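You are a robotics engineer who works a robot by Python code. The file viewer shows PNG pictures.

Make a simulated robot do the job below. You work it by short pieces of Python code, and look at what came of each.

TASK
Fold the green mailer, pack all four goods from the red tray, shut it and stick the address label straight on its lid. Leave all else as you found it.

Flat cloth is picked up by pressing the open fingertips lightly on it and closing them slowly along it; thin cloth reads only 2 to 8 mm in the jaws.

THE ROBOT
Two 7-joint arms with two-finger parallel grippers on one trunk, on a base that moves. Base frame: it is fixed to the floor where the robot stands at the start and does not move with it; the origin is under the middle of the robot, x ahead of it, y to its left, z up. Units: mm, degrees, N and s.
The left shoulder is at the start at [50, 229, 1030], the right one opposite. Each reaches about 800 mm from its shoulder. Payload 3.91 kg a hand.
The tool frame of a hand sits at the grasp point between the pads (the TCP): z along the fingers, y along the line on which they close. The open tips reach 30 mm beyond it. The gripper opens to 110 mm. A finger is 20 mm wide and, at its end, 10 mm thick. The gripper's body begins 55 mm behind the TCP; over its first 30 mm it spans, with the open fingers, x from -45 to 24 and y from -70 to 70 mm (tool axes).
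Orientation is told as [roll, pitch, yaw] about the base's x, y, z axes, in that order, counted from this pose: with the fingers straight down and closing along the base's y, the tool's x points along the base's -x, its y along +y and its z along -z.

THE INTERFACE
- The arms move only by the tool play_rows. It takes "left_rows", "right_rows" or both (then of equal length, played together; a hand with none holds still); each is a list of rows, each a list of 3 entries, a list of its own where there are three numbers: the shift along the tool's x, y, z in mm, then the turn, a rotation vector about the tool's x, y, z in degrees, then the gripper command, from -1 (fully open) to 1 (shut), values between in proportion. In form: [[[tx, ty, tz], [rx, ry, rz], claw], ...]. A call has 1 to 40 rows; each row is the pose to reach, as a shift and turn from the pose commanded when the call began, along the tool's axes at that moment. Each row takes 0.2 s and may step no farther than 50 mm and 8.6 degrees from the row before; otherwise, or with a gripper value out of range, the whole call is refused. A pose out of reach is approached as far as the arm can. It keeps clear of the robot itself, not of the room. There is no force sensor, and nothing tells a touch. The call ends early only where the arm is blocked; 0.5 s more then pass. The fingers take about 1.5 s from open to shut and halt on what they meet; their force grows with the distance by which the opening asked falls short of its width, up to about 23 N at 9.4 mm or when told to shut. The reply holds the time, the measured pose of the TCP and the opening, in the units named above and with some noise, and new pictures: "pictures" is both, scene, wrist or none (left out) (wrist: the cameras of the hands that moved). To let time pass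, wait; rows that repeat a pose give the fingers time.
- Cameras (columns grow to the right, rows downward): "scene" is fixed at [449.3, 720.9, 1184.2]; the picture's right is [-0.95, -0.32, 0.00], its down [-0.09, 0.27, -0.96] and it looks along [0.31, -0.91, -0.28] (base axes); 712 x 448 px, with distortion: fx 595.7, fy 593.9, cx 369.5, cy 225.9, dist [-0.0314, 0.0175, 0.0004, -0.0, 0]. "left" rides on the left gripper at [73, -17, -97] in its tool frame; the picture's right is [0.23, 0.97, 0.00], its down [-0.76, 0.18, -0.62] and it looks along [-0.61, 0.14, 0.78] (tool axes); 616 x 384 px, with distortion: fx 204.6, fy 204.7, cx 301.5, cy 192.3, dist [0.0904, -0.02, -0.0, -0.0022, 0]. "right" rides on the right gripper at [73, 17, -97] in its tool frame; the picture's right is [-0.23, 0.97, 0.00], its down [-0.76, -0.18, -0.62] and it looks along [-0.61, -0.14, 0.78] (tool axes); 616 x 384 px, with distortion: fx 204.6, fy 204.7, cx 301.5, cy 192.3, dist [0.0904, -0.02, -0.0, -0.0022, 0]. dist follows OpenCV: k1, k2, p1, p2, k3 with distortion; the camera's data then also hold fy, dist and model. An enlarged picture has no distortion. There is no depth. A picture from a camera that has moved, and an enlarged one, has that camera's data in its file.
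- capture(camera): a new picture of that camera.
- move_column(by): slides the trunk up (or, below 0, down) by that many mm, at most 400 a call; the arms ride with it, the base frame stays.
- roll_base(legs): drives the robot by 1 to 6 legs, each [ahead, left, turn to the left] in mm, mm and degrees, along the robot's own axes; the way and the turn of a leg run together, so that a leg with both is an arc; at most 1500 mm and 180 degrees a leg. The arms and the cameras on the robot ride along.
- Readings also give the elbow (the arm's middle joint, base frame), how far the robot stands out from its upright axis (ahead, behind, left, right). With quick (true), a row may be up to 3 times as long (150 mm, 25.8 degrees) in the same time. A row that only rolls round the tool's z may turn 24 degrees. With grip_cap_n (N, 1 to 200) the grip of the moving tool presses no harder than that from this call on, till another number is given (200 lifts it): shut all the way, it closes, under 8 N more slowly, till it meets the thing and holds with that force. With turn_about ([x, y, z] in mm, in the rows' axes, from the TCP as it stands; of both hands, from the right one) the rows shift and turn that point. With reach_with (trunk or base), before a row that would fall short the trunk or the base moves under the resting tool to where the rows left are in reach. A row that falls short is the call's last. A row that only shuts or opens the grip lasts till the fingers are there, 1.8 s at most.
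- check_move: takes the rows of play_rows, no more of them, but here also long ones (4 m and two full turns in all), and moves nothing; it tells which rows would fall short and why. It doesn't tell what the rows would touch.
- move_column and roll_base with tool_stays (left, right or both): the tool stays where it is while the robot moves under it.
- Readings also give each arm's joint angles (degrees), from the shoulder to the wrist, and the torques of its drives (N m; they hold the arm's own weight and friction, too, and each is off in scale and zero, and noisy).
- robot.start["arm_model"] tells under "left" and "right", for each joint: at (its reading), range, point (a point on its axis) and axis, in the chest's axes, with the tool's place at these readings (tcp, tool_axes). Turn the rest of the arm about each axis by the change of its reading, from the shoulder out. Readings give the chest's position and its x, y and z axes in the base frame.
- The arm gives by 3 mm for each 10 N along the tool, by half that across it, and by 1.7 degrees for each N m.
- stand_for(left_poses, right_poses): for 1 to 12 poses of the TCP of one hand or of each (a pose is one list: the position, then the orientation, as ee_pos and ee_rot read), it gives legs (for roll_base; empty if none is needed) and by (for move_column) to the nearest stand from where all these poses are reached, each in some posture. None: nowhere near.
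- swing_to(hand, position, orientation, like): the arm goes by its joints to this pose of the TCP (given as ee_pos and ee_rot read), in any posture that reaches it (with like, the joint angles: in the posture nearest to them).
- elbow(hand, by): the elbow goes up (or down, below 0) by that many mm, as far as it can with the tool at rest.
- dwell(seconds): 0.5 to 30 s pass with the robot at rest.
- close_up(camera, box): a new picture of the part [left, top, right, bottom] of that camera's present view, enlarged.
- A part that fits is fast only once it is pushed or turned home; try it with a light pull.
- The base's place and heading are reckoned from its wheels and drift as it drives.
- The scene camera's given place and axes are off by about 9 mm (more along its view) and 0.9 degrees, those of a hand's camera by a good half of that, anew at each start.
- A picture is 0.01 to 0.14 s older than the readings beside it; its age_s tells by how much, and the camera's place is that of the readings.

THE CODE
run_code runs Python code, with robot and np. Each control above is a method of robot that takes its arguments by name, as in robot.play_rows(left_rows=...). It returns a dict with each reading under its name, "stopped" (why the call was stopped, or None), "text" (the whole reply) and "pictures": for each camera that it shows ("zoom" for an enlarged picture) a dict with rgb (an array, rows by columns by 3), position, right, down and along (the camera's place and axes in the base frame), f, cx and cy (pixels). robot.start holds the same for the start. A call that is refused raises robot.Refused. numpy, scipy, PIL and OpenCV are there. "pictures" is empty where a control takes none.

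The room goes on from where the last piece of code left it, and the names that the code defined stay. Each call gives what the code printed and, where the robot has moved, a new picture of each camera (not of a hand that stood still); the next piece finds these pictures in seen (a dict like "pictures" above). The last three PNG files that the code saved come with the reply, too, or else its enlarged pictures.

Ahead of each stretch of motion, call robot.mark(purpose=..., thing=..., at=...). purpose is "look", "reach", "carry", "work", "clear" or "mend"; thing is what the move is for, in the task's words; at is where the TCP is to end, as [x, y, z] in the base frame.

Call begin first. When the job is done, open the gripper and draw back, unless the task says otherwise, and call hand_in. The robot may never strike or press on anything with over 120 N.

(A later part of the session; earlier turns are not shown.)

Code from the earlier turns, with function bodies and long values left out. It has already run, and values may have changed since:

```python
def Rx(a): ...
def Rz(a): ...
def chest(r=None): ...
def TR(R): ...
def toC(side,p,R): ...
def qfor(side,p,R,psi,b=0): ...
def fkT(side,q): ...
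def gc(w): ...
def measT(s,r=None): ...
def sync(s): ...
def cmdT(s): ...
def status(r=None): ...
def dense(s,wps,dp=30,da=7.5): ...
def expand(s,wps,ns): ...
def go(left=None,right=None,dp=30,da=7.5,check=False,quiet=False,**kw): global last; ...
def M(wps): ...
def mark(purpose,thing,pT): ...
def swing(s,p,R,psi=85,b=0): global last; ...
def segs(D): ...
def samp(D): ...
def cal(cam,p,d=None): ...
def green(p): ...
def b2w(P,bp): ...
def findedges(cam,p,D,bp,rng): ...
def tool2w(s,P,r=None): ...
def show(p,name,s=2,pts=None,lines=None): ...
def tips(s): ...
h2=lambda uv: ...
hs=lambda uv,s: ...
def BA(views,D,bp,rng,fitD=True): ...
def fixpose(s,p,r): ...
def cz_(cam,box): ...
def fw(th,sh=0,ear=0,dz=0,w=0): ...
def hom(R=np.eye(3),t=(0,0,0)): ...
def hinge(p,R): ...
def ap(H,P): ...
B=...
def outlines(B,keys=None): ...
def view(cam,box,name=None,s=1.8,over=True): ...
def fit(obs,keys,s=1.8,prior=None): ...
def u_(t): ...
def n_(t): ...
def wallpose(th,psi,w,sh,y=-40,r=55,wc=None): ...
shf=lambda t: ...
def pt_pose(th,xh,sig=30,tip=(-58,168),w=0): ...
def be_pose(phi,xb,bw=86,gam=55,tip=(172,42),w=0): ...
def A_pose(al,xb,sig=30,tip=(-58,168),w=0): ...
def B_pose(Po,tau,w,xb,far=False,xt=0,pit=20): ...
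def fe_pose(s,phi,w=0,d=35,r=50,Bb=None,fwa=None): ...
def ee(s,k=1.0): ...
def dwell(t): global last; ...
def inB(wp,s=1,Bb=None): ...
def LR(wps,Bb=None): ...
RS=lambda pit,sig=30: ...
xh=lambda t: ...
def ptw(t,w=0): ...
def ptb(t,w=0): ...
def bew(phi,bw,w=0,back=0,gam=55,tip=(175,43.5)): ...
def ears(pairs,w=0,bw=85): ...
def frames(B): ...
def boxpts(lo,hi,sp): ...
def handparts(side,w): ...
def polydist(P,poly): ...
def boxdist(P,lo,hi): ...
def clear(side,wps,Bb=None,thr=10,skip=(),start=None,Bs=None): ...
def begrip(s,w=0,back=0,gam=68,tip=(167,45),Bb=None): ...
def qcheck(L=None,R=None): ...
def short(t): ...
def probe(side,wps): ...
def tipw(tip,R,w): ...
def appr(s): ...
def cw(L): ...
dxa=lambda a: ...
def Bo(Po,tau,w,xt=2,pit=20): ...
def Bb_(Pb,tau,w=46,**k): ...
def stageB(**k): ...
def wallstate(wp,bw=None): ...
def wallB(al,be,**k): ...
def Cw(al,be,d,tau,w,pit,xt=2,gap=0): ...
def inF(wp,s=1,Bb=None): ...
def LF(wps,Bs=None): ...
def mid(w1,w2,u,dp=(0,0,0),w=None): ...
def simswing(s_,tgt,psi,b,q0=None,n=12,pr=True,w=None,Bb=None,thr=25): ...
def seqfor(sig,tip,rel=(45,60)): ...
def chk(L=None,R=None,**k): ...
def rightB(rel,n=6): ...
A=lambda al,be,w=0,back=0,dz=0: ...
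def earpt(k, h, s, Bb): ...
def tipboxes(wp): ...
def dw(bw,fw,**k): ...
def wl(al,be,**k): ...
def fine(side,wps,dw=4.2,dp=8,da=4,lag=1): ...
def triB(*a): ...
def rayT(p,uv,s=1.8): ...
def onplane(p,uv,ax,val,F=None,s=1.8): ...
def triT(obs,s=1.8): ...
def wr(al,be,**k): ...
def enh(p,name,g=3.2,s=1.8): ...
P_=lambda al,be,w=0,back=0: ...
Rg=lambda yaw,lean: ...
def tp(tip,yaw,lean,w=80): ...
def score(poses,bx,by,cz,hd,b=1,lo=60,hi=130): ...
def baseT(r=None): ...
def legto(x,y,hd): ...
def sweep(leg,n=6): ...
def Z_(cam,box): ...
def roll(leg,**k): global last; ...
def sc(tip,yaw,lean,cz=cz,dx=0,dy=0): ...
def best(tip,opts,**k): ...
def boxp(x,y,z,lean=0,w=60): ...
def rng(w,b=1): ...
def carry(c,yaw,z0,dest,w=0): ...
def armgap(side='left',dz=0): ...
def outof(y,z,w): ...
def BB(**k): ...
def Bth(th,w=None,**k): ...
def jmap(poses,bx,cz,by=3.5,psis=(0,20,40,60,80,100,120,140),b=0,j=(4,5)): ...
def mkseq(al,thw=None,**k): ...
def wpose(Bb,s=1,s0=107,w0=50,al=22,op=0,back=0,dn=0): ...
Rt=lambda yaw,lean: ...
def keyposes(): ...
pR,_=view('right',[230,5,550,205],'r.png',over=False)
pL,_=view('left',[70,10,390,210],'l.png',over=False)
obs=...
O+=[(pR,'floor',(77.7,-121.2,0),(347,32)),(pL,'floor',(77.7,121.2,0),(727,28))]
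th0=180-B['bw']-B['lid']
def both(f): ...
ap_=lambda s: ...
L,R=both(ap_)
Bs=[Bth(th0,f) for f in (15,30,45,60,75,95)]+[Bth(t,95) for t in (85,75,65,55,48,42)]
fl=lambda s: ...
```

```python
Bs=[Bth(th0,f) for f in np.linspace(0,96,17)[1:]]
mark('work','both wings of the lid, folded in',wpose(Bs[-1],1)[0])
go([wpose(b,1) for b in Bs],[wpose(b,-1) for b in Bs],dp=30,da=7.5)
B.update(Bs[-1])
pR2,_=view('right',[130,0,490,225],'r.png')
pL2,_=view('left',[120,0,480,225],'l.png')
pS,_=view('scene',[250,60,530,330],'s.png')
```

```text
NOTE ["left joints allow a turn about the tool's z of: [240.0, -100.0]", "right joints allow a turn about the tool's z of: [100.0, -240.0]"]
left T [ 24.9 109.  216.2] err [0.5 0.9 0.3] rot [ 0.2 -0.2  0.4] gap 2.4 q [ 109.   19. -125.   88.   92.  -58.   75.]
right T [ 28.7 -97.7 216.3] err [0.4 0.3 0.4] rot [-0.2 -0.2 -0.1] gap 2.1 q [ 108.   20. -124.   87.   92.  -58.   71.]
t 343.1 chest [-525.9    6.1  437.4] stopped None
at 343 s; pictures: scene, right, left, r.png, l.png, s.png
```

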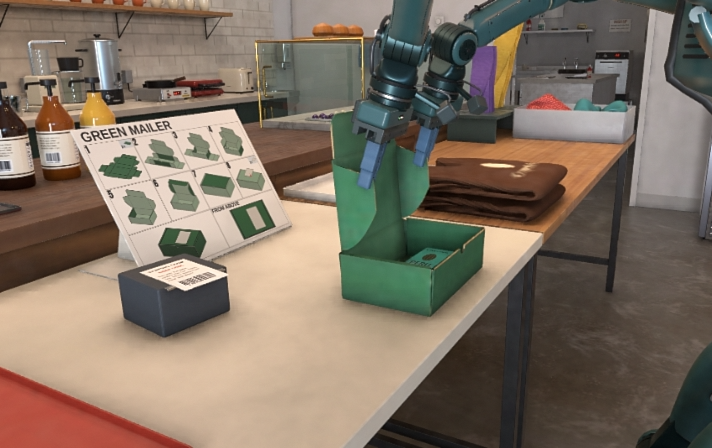

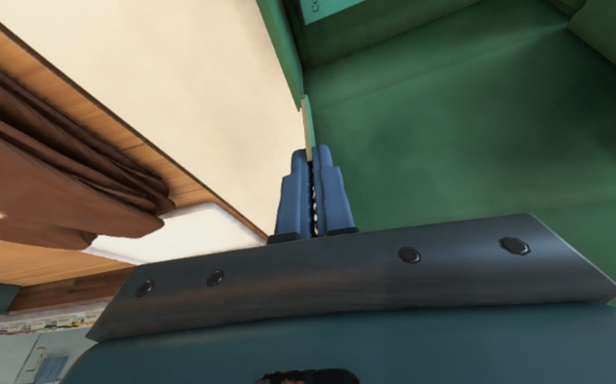

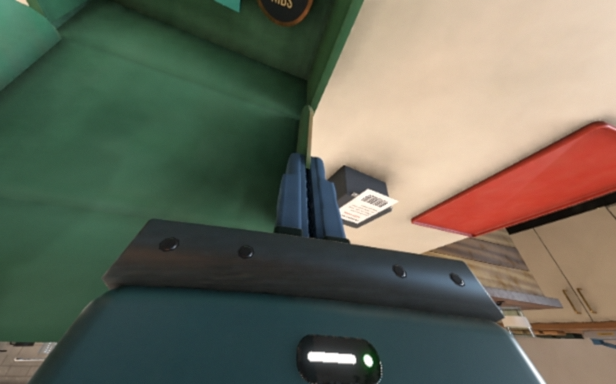

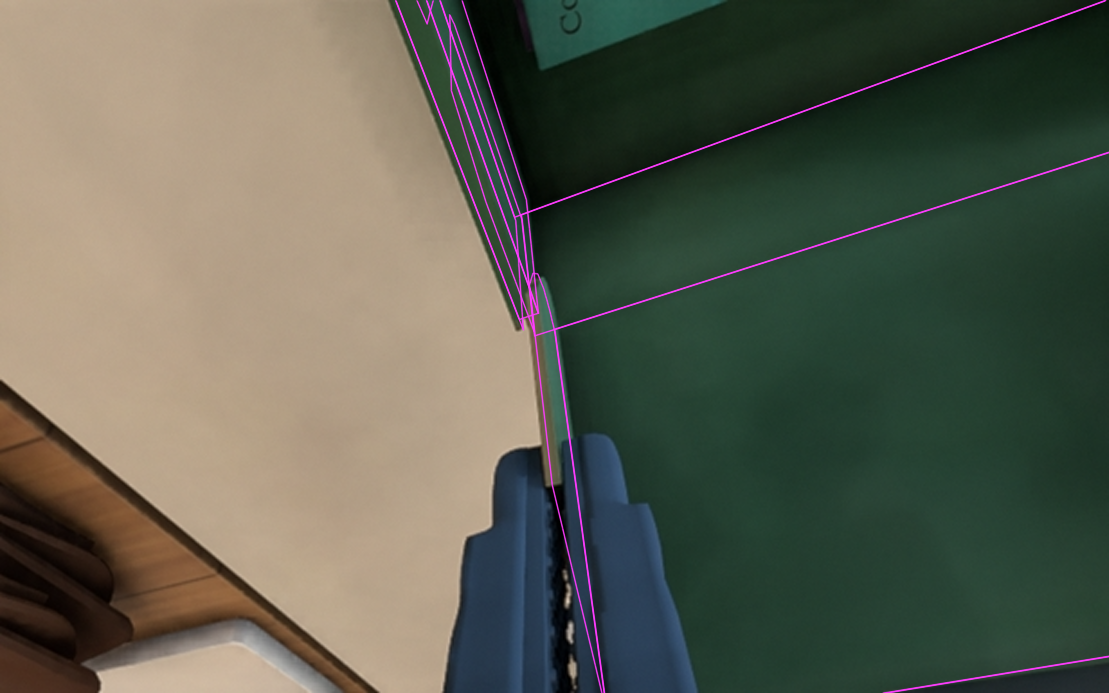

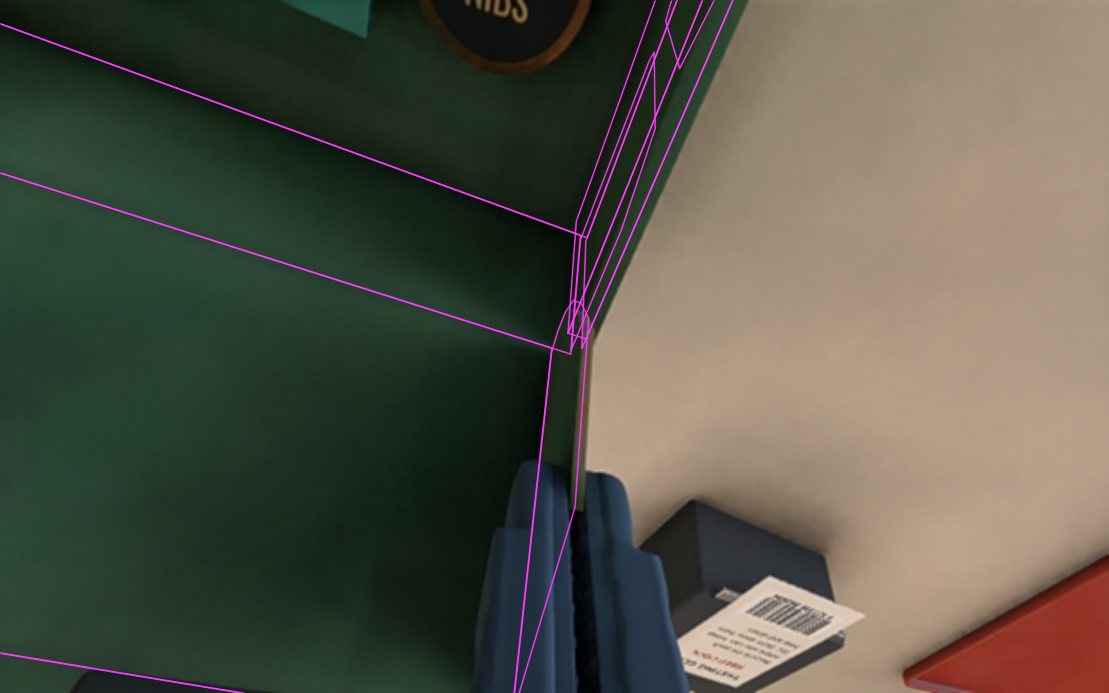

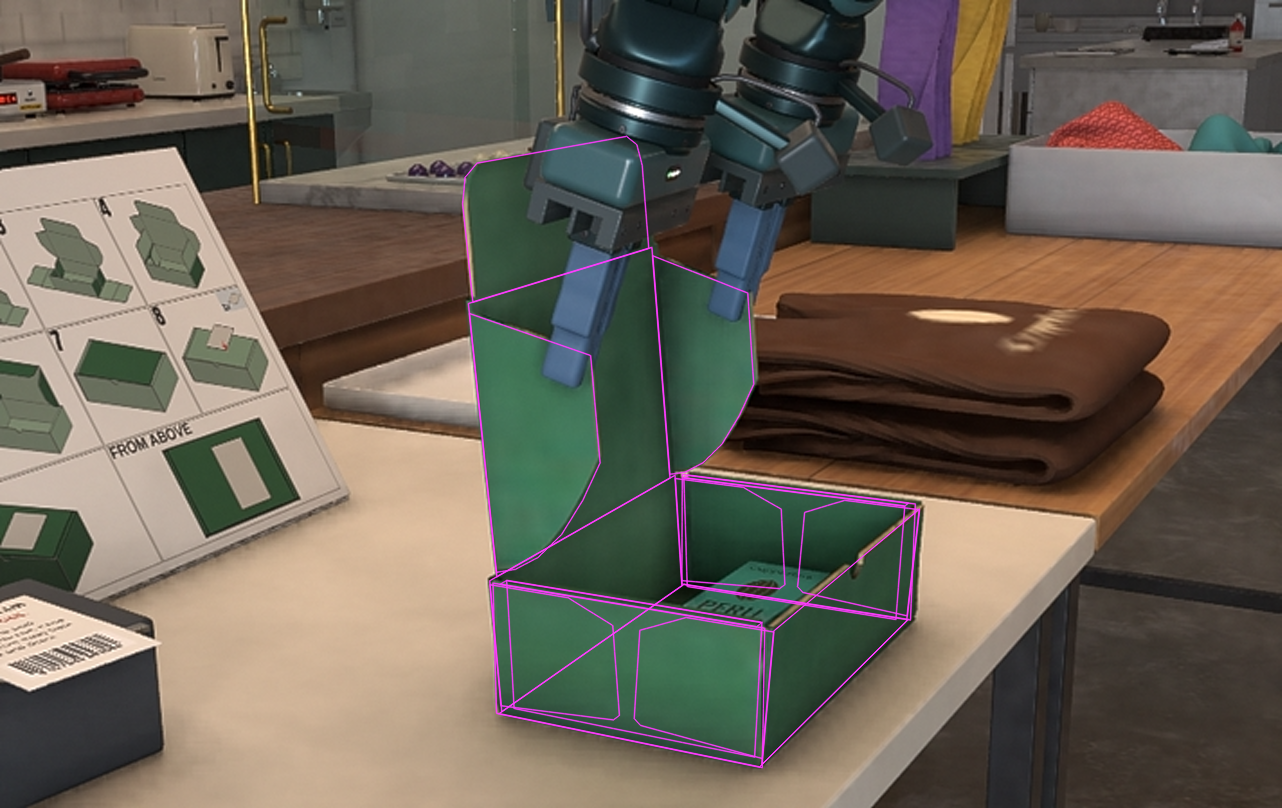

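```python
Bs=[Bth(t,96) for t in np.linspace(th0,56,8)[1:]]
mark('work','lid, lowered with wings inside',wpose(Bth(42,93),1)[0])
go([wpose(b,1) for b in Bs],[wpose(b,-1) for b in Bs],dp=30,da=7.5)
B.update(Bs[-1])
pR2,_=view('right',[190,30,430,180],'r.png',over=False)
pL2,_=view('left',[180,30,420,180],'l.png',over=False)
pS,_=view('scene',[280,110,530,330],'s.png')
```

```text
NOTE ["left joints allow a turn about the tool's z of: [320.0, -130.0]", "right joints allow a turn about the tool's z of: [140.0, -320.0]"]
left T [-52.4 107.3 154.2] err [-0.   0.6  0.2] rot [-0.1 -0.3  0.1] gap 2.4 q [  90.   24. -127.  118.   16.  -82.  128.]
right T [-48.3 -99.  154.7] err [0.2 0.5 0.7] rot [ 0.1 -0.4  0. ] gap 2.1 q [  90.   26. -127.  118.   14.  -80.  126.]
t 344.9 chest [-525.4    5.5  437. ] stopped None
at 345 s; pictures: scene, right, left, r.png, l.png, s.png
```

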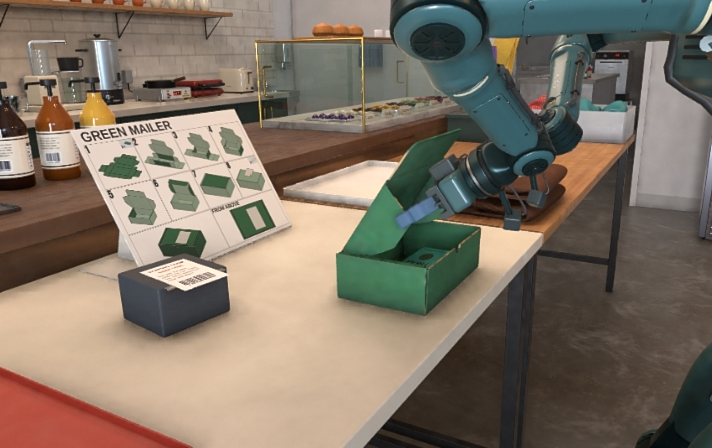

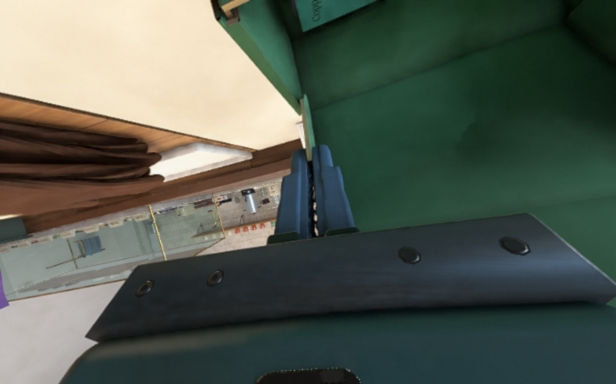

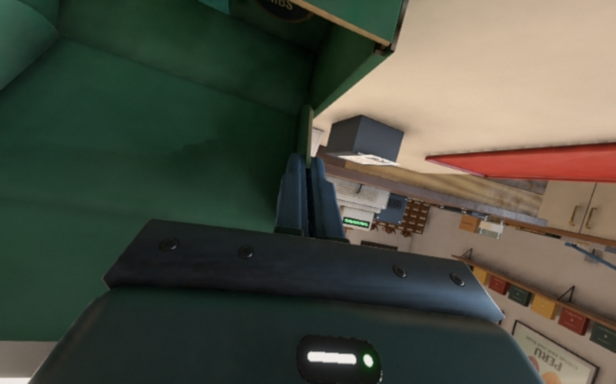

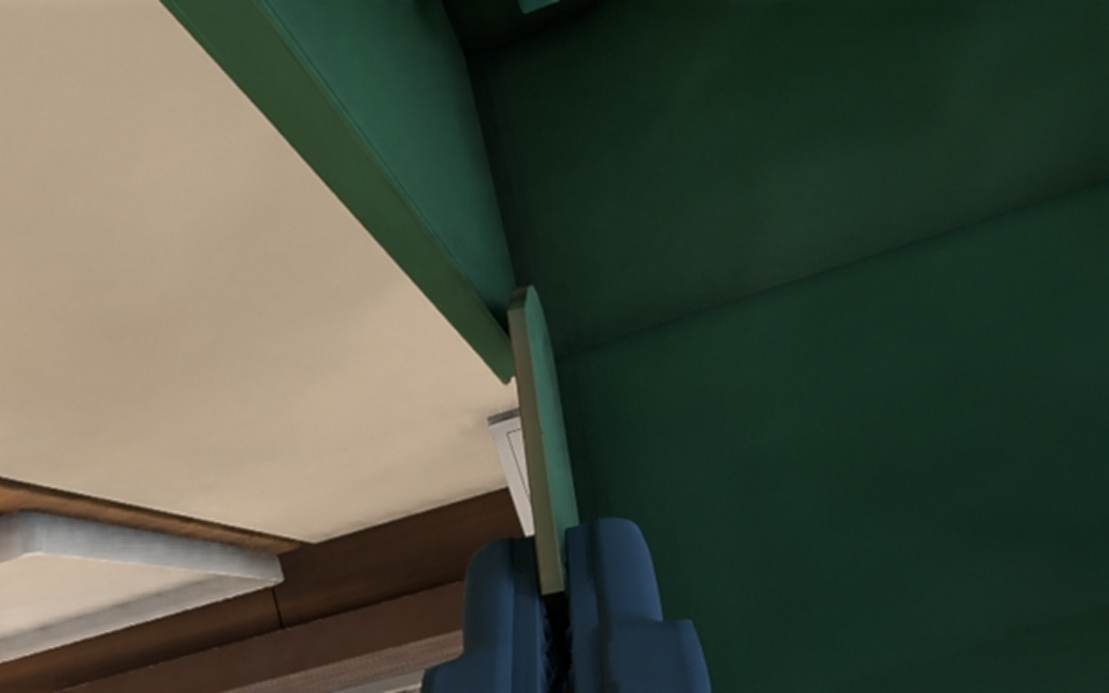

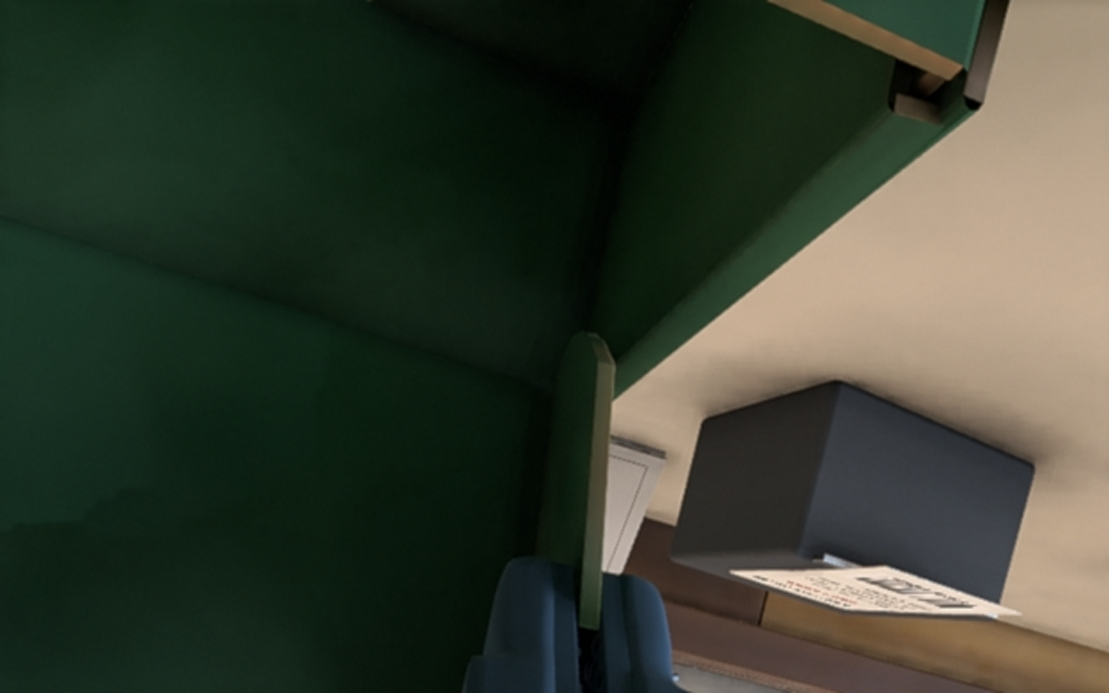

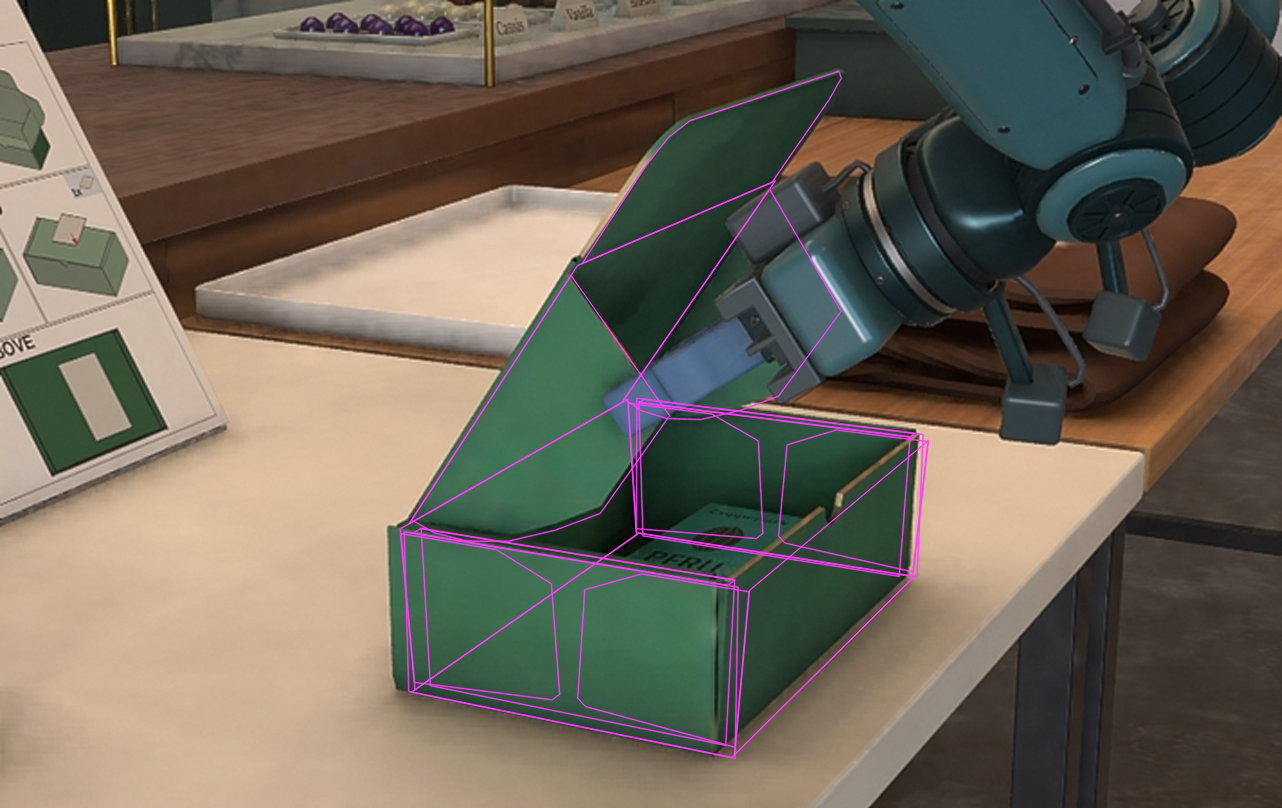

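```python
Bs=[Bth(t,f) for t,f in ((51,95.5),(46,94.5),(42,93.5))]
go([wpose(b,1) for b in Bs],[wpose(b,-1) for b in Bs],dp=30,da=7.5)
B.update(Bs[-1])
pR2,_=view('right',[130,0,490,225],'r.png')
pL2,_=view('left',[120,0,480,225],'l.png')
pS,_=view('scene',[280,110,530,330],'s.png')
```

```text
NOTE ["left joints allow a turn about the tool's z of: [320.0, -120.0]", "right joints allow a turn about the tool's z of: [120.0, -320.0]"]
left T [-66.9 107.2 122. ] err [ 0.7 -1.9  0.9] rot [-0.2 -0.1  0.2] gap 2.4 q [  74.   25. -126.  114.   -9.  -93.  127.]
right T [ -63.8 -102.4  122.8] err [-0.2  0.1  1.7] rot [ 0.1 -0.2 -0.4] gap 2.1 q [  74.   28. -126.  115.  -12.  -90.  125.]
t 345.9 chest [-525.2    6.   435.1] stopped None
at 346 s; pictures: scene, right, left, r.png, l.png, s.png
```

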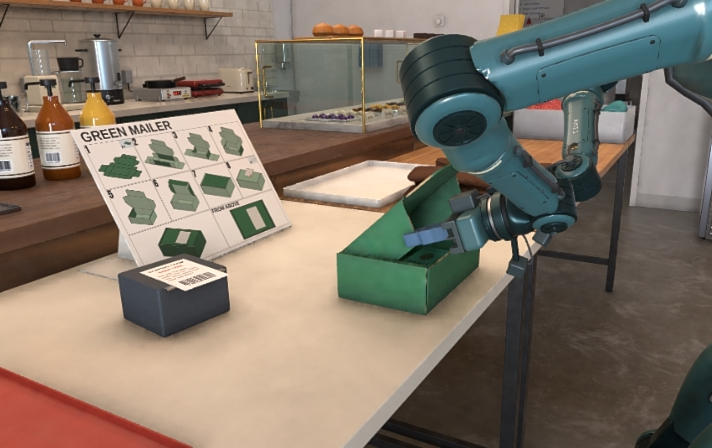

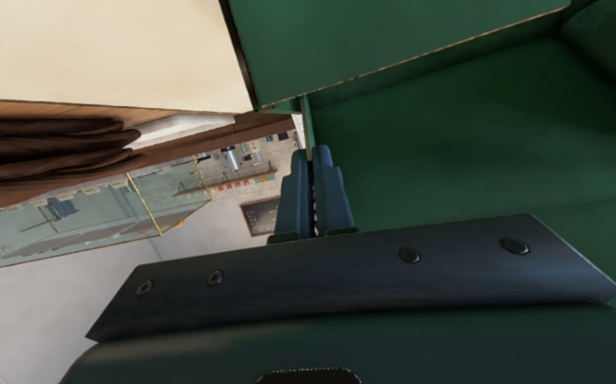

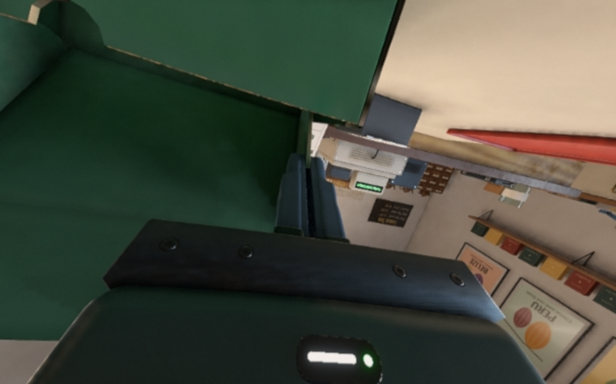

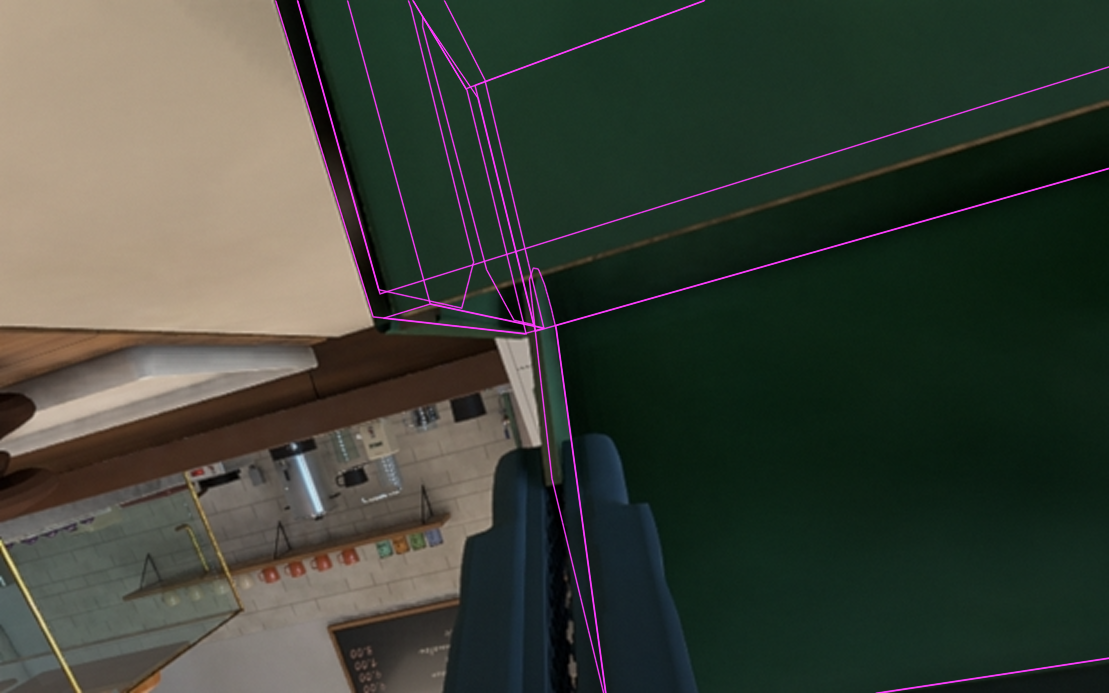

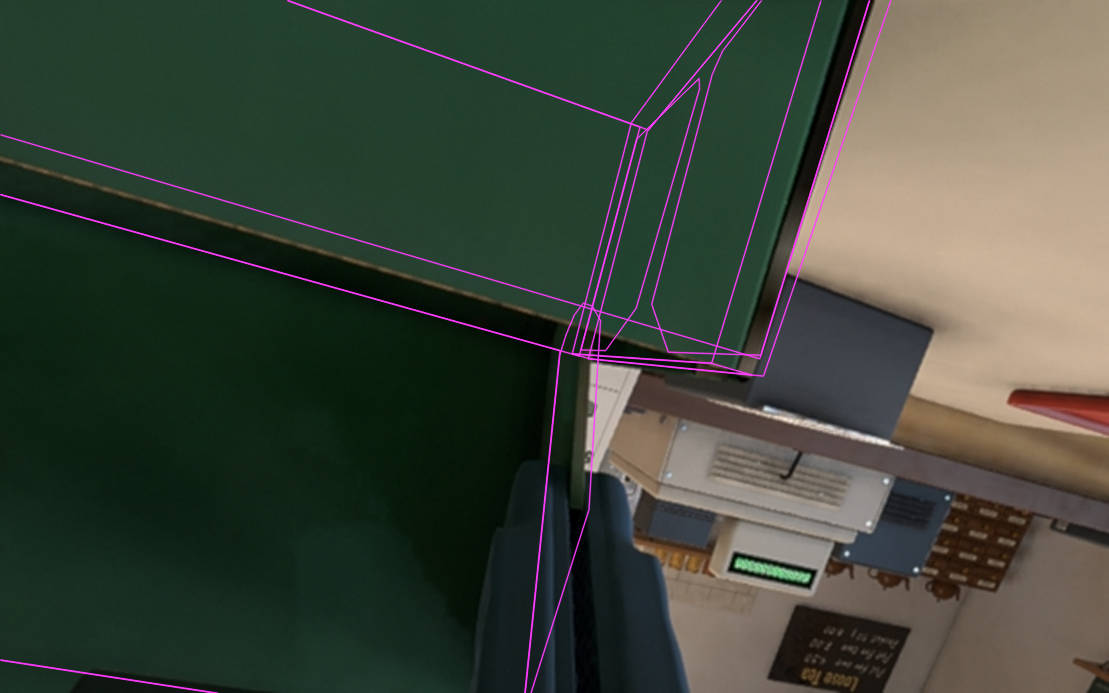

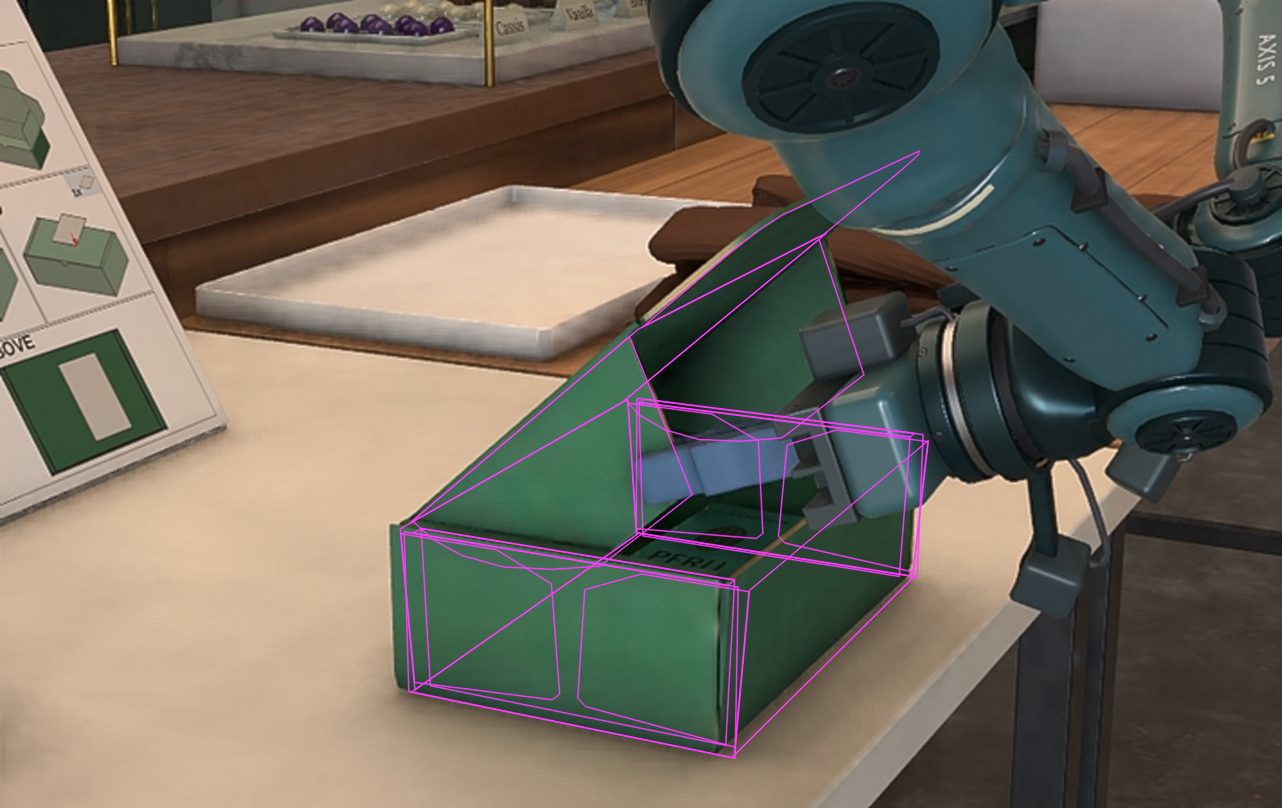

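```python
Bh=dict(B)   # model the left hand's pinch refers to
hx=76.5+75*np.cos(np.radians(B['bw']))
B['x']+=hx-76.5;B['bw']=90;B['lid']=47.6;B['fw']=88
pS,_=view('scene',[325,225,495,331],'s.png',over=False)
pS2,_=view('scene',[325,225,495,331],'s2.png')
pL3,_=view('left',[0,0,420,262],'l.png')
```

```text
at 346 s; pictures: s.png, s2.png, l.png
```

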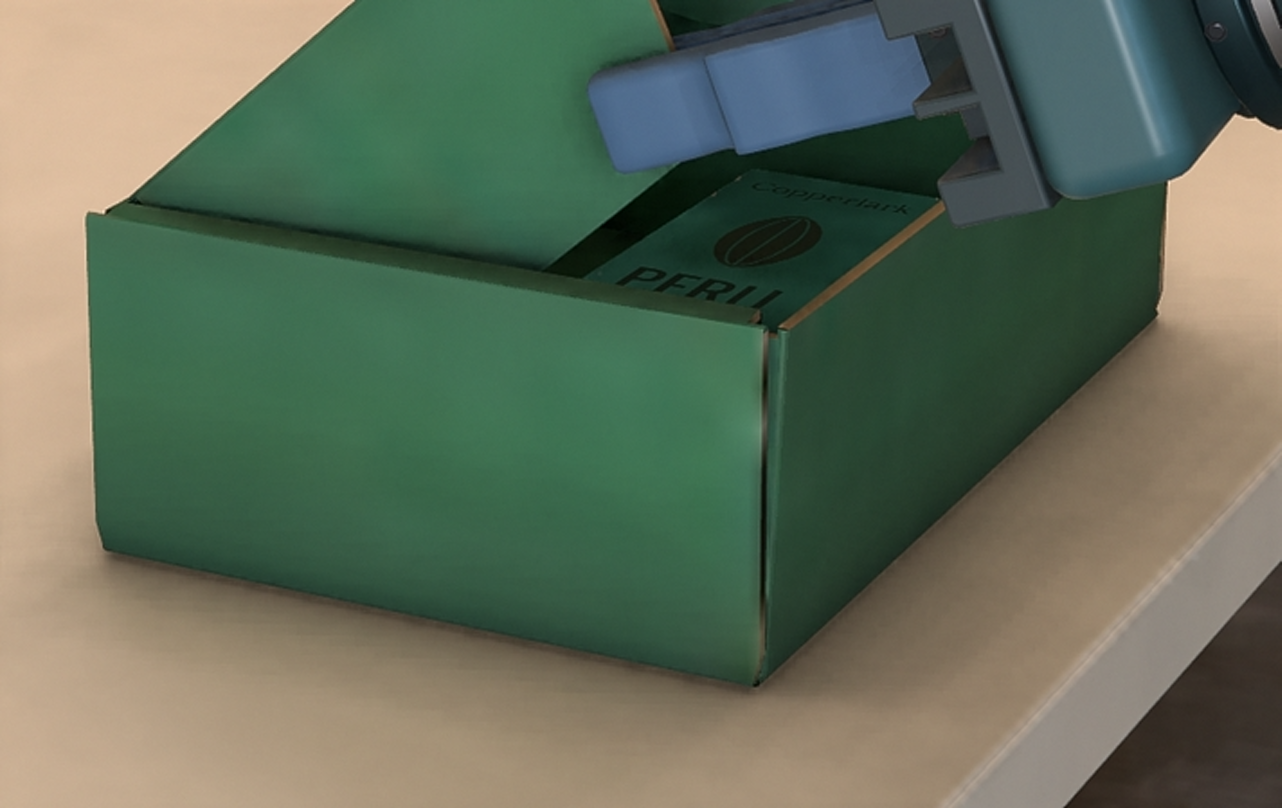

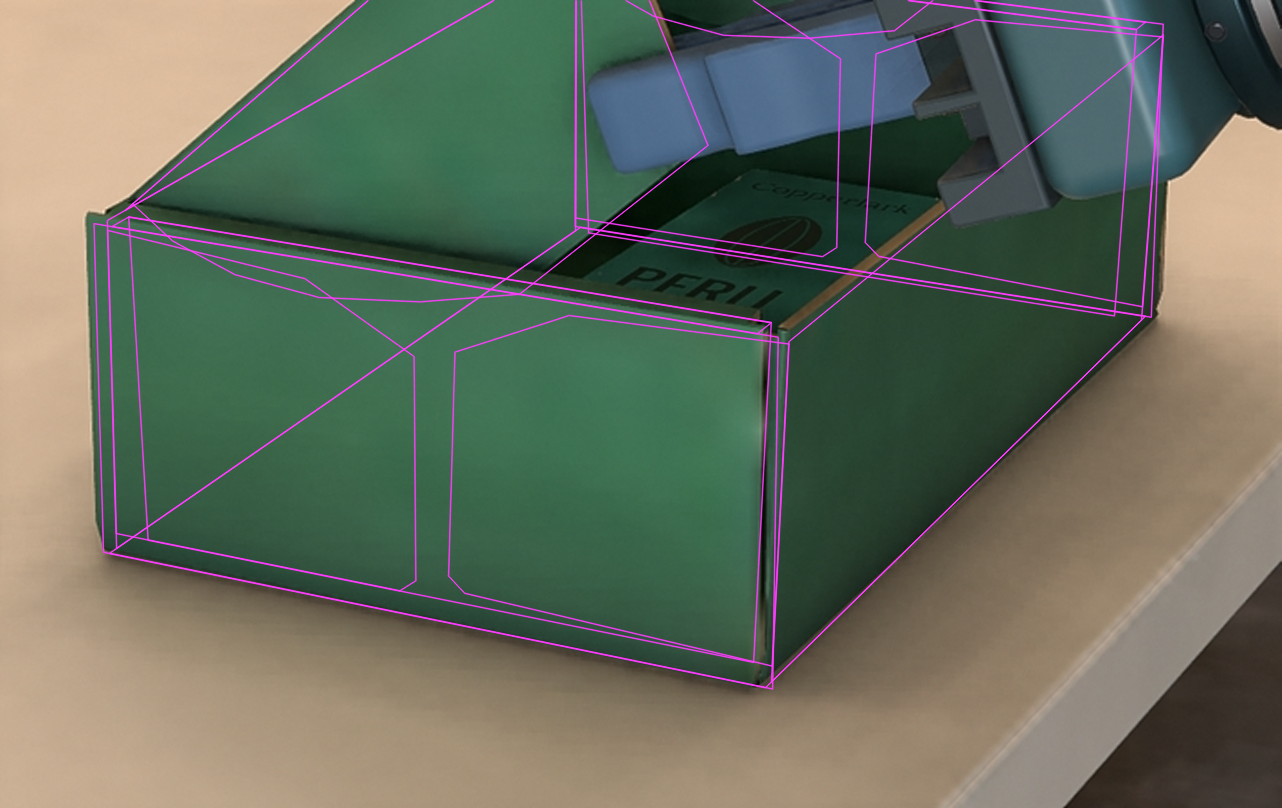

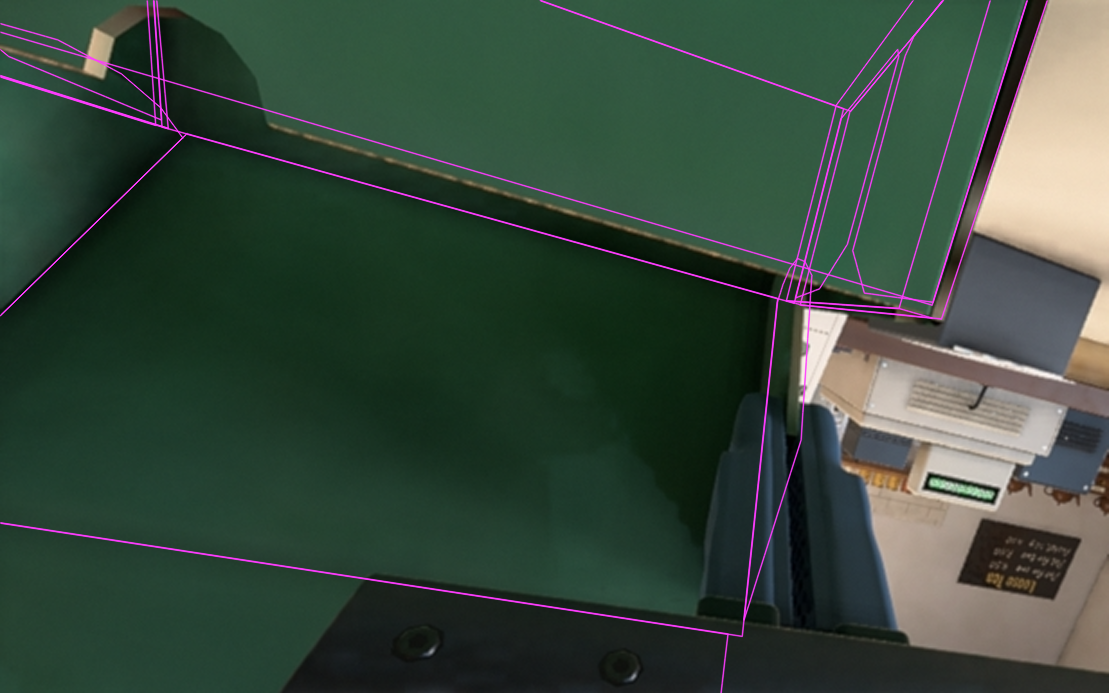

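```python
B['x']+=0.5;B['wL']=93.5;B['wR']=89
def toB(p,R,Bb=None):
    Bb=Bb or B;Q=Rz(Bb['yaw']);return Q@np.array(p,float)+[Bb['x'],Bb['y'],0],Q@R
HX,HZ=76.5,76.5
def flapc(th,ps,P,y=-45,gap=0,d0=61,op=0):
    t=np.radians(th);g=np.radians(th-ps)
    C=np.array([HX-148.5*np.cos(t),y,HZ+148.5*np.sin(t)]);u=np.array([-np.cos(g),0,np.sin(g)]);n=np.array([np.sin(g),0,np.cos(g)])
    ang=90-P-(th-ps)          # finger axis against the flap
    d=d0-3*np.radians(ang-23);k=7
    if ang>90: d-=14;k=-7
    R=Rt(0,P);c=C+u*d+n*(1.25+3+gap);tcp=c-R@np.array([k,0,27.])
    return (*toB(tcp,R),op)
def lidc(th,s=122,y=68,P=25,roll=12,gap=0,op=0):
    t=np.radians(th);R=Rx(-roll)@Rt(0,P);n=np.array([np.sin(t),0,np.cos(t)])
    cs=np.array([[a,b,27.] for a in(-7,7) for b in(-7,7)])@R.T;c=cs[np.argmin(cs@n)]
    return (*toB(np.array([HX-s*np.cos(t),y,HZ+s*np.sin(t)])+n*(1.25+3+gap)-c,R),op)
def tb(tip,R,w): return tipw(*toB(tip,R),w)
wR0=wpose(Bh,-1,op=18)
Rpath=[wpose(Bh,-1,op=18,back=36),tb((-100,-104,150),Rt(2,60),0),tb((-112,-85,200),Rt(0,44),0),tb((-100,-58,238),Rt(0,31),0),flapc(42.4,0,25,gap=17),flapc(42.4,0,25,gap=3)]
fold1=[(42.4,p,25+p*0.1) for p in (5,13,21,29,37,45,52)]
R1=[flapc(*a) for a in fold1]
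clear('right',Rpath,thr=16,start=wR0)
clear('right',R1,thr=12,Bs=[BB(flap=a[1]) for a in fold1])
hl=cmdT('left')
clear('left',[(*hl,2.4)]*len(fold1),thr=15,Bs=[BB(flap=a[1]) for a in fold1],skip=('wL',))
print(qcheck(None,Rpath+R1))
for w in Rpath+R1: print(w[0].round(1),end=' ')
```

```text
right clear: {('f+', 'wR'): (10.9, 0.12), ('f-', 'wR'): (2.3, 0.38), ('f+', 'flap'): (1.8, 6.0), ('f-', 'flap'): (1.8, 6.0)}
right clear: {('f+', 'flap'): (0.0, 1.0), ('f-', 'flap'): (0.0, 1.0)}
left clear: {('body', 'flap'): (3.8, 5.0)}
every row is in reach
[ -97.5 -102.2  133.4] [-124.6 -102.8  165. ] [-131.8  -83.1  221.6] [-114.9  -55.7  263.7] [-68.7 -41.9 260.9] [-78.1 -42.  250.6] [-83.9 -42.1 244.3] [-89.1 -42.2 237.3] [-93.3 -42.3 229.7] [-96.4 -42.4 221.7] [-98.3 -42.4 213.5] [-99.1 -42.4 205.2] [-98.9 -42.4 197.9]
at 346 s; pictures: scene
```

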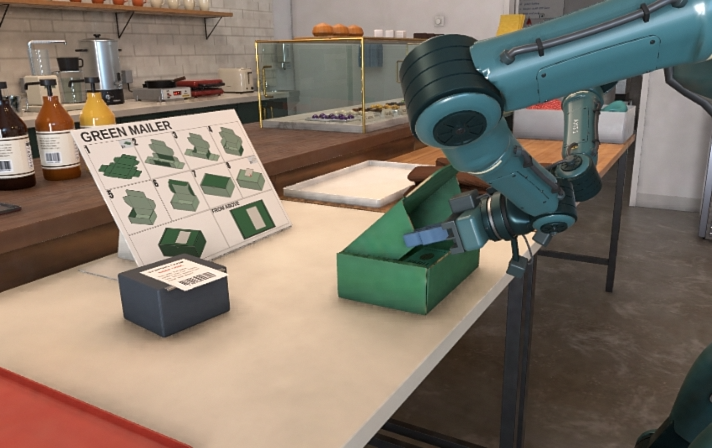

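```python
mark('clear','right wing of the lid',Rpath[0][0])
go(None,[wR0],quiet=True)
mark('reach','tuck flap of the lid',Rpath[-1][0])
go(None,Rpath,dp=22,da=7)
pR2,_=view('right',[130,30,490,255],'r.png')
pL2,_=view('left',[0,0,616,384],'l.png')
pS,_=view('scene',[300,90,560,320],'s.png')
```

```text
NOTE ["right joints allow a turn about the tool's z of: [120.0, -320.0]"]
NOTE ["right joints allow a turn about the tool's z of: [110.0, -270.0]"]
left T [-67.9 106.5 123.3] err [-0.3 -2.6  2.2] rot [ 0.1 -0.1 -0.2] gap 2.4 q [  74.   25. -126.  114.   -9.  -93.  127.]
right T [-77.2 -42.8 250.4] err [ 0.9 -0.7 -0.2] rot [-0.3 -0.1 -0.1] gap 0.1 q [ 88.  26. -91. 114.  63. -88.  88.]
t 350.3 chest [-526.4    7.7  437.7] stopped None
at 350 s; pictures: scene, right, r.png, l.png, s.png
```

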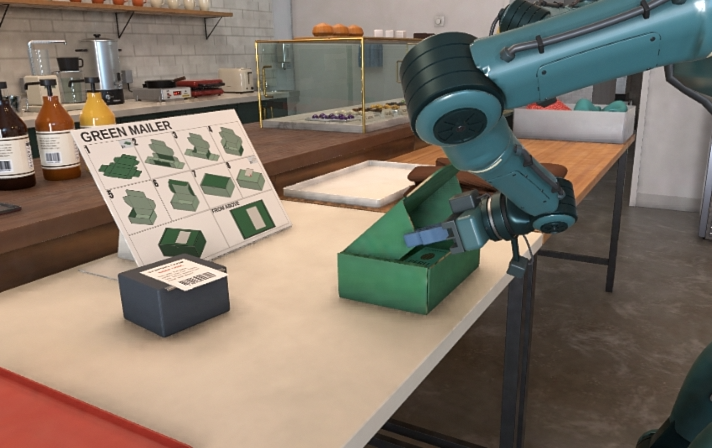

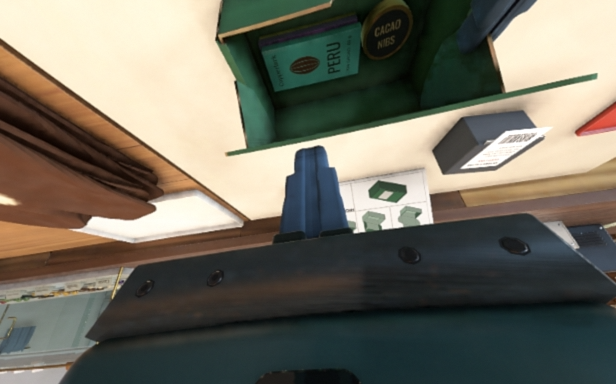

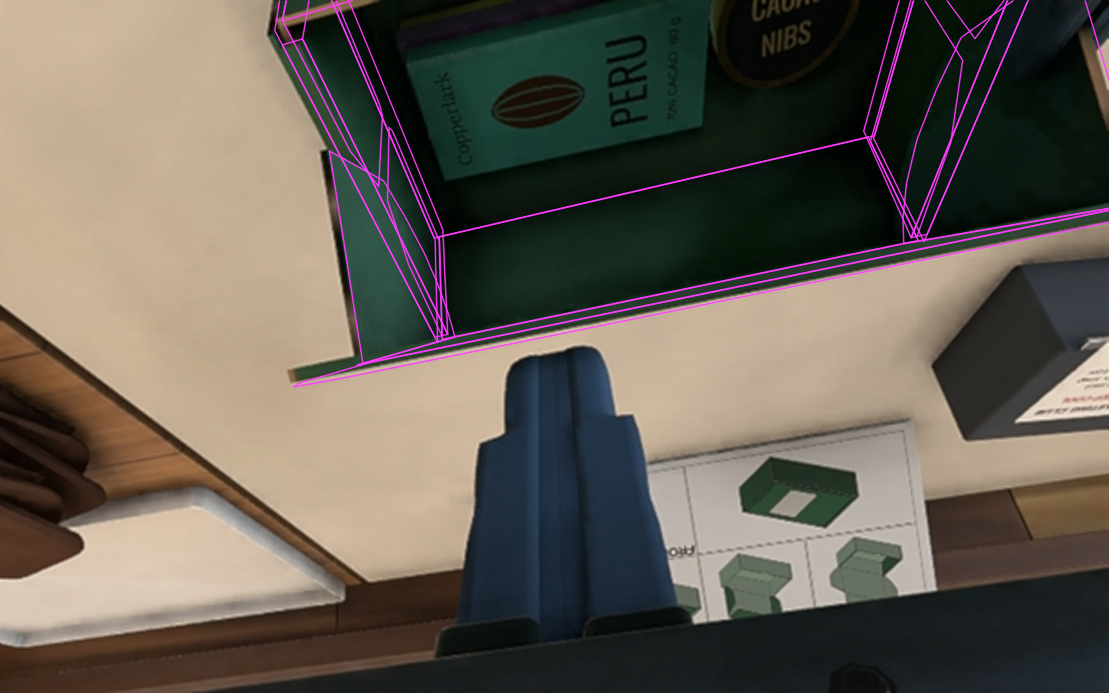

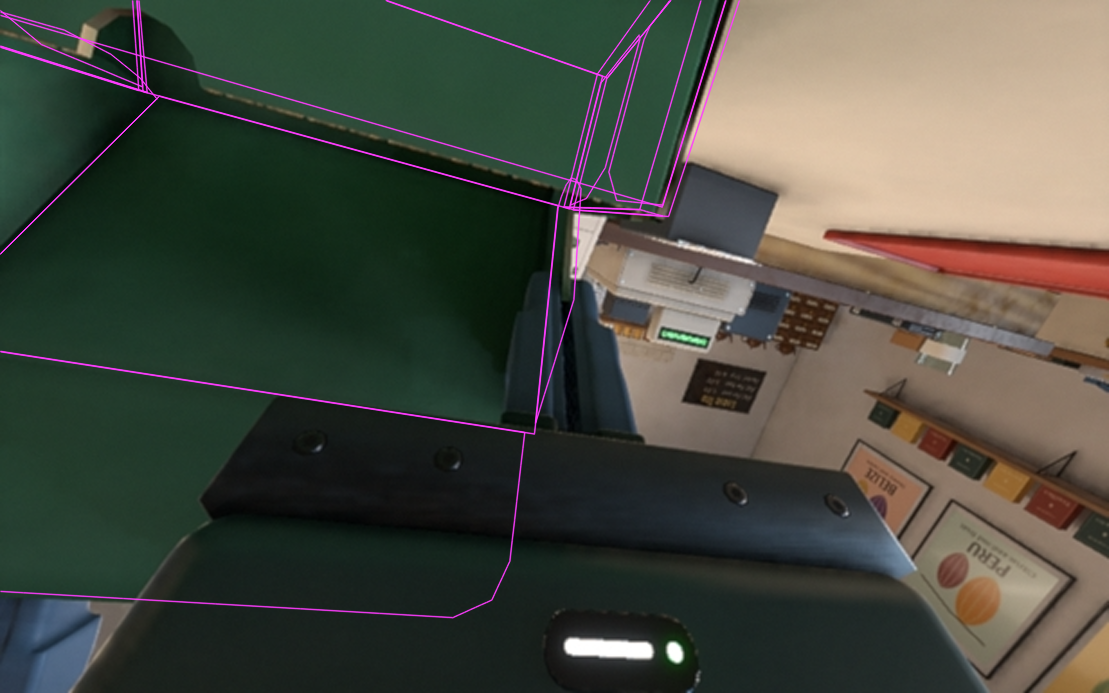

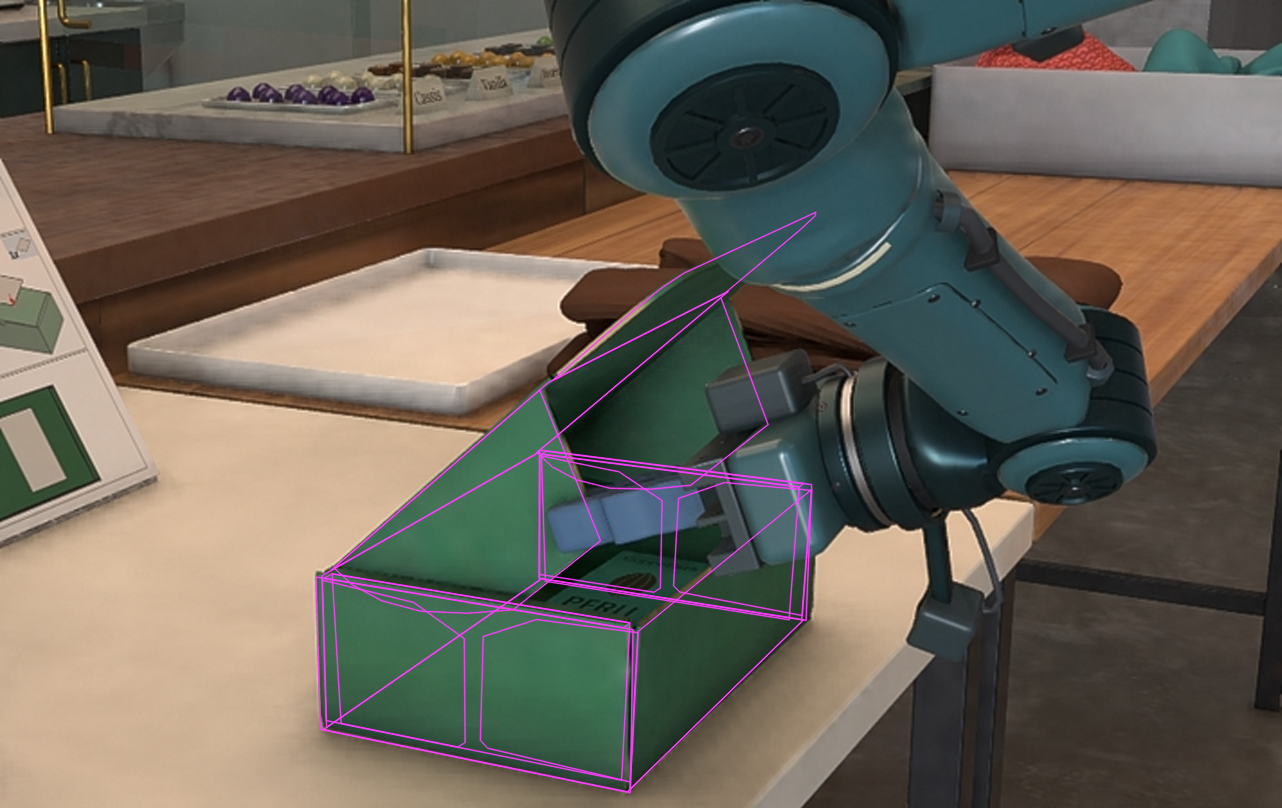

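```python
B['x']-=0.8;B['y']-=1.2
R1=[flapc(*a,y=-44) for a in fold1]
mark('work','tuck flap, folded down',R1[-1][0])
go(None,R1,dp=12)
B['flap']=52
pR2,_=view('right',[130,0,490,225],'r.png')
pL2,_=view('left',[0,0,616,384],'l.png')
pS,_=view('scene',[300,110,540,320],'s.png')
```

```text
NOTE ["right joints allow a turn about the tool's z of: [140.0, -300.0]"]
left T [-67.8 106.3 121.9] err [-0.1 -2.8  0.8] rot [ 0.2 -0.1 -0.6] gap 2.5 q [  75.   25. -126.  115.   -9.  -93.  126.]
right T [-99.9 -43.  201.3] err [-0.2 -0.3  3.4] rot [0.3 0.1 0.2] gap 0.1 q [ 85.  26. -98. 120.  50. -86.  96.]
t 352.1 chest [-526.3    5.8  432.1] stopped None
at 352 s; pictures: scene, right, r.png, l.png, s.png
```

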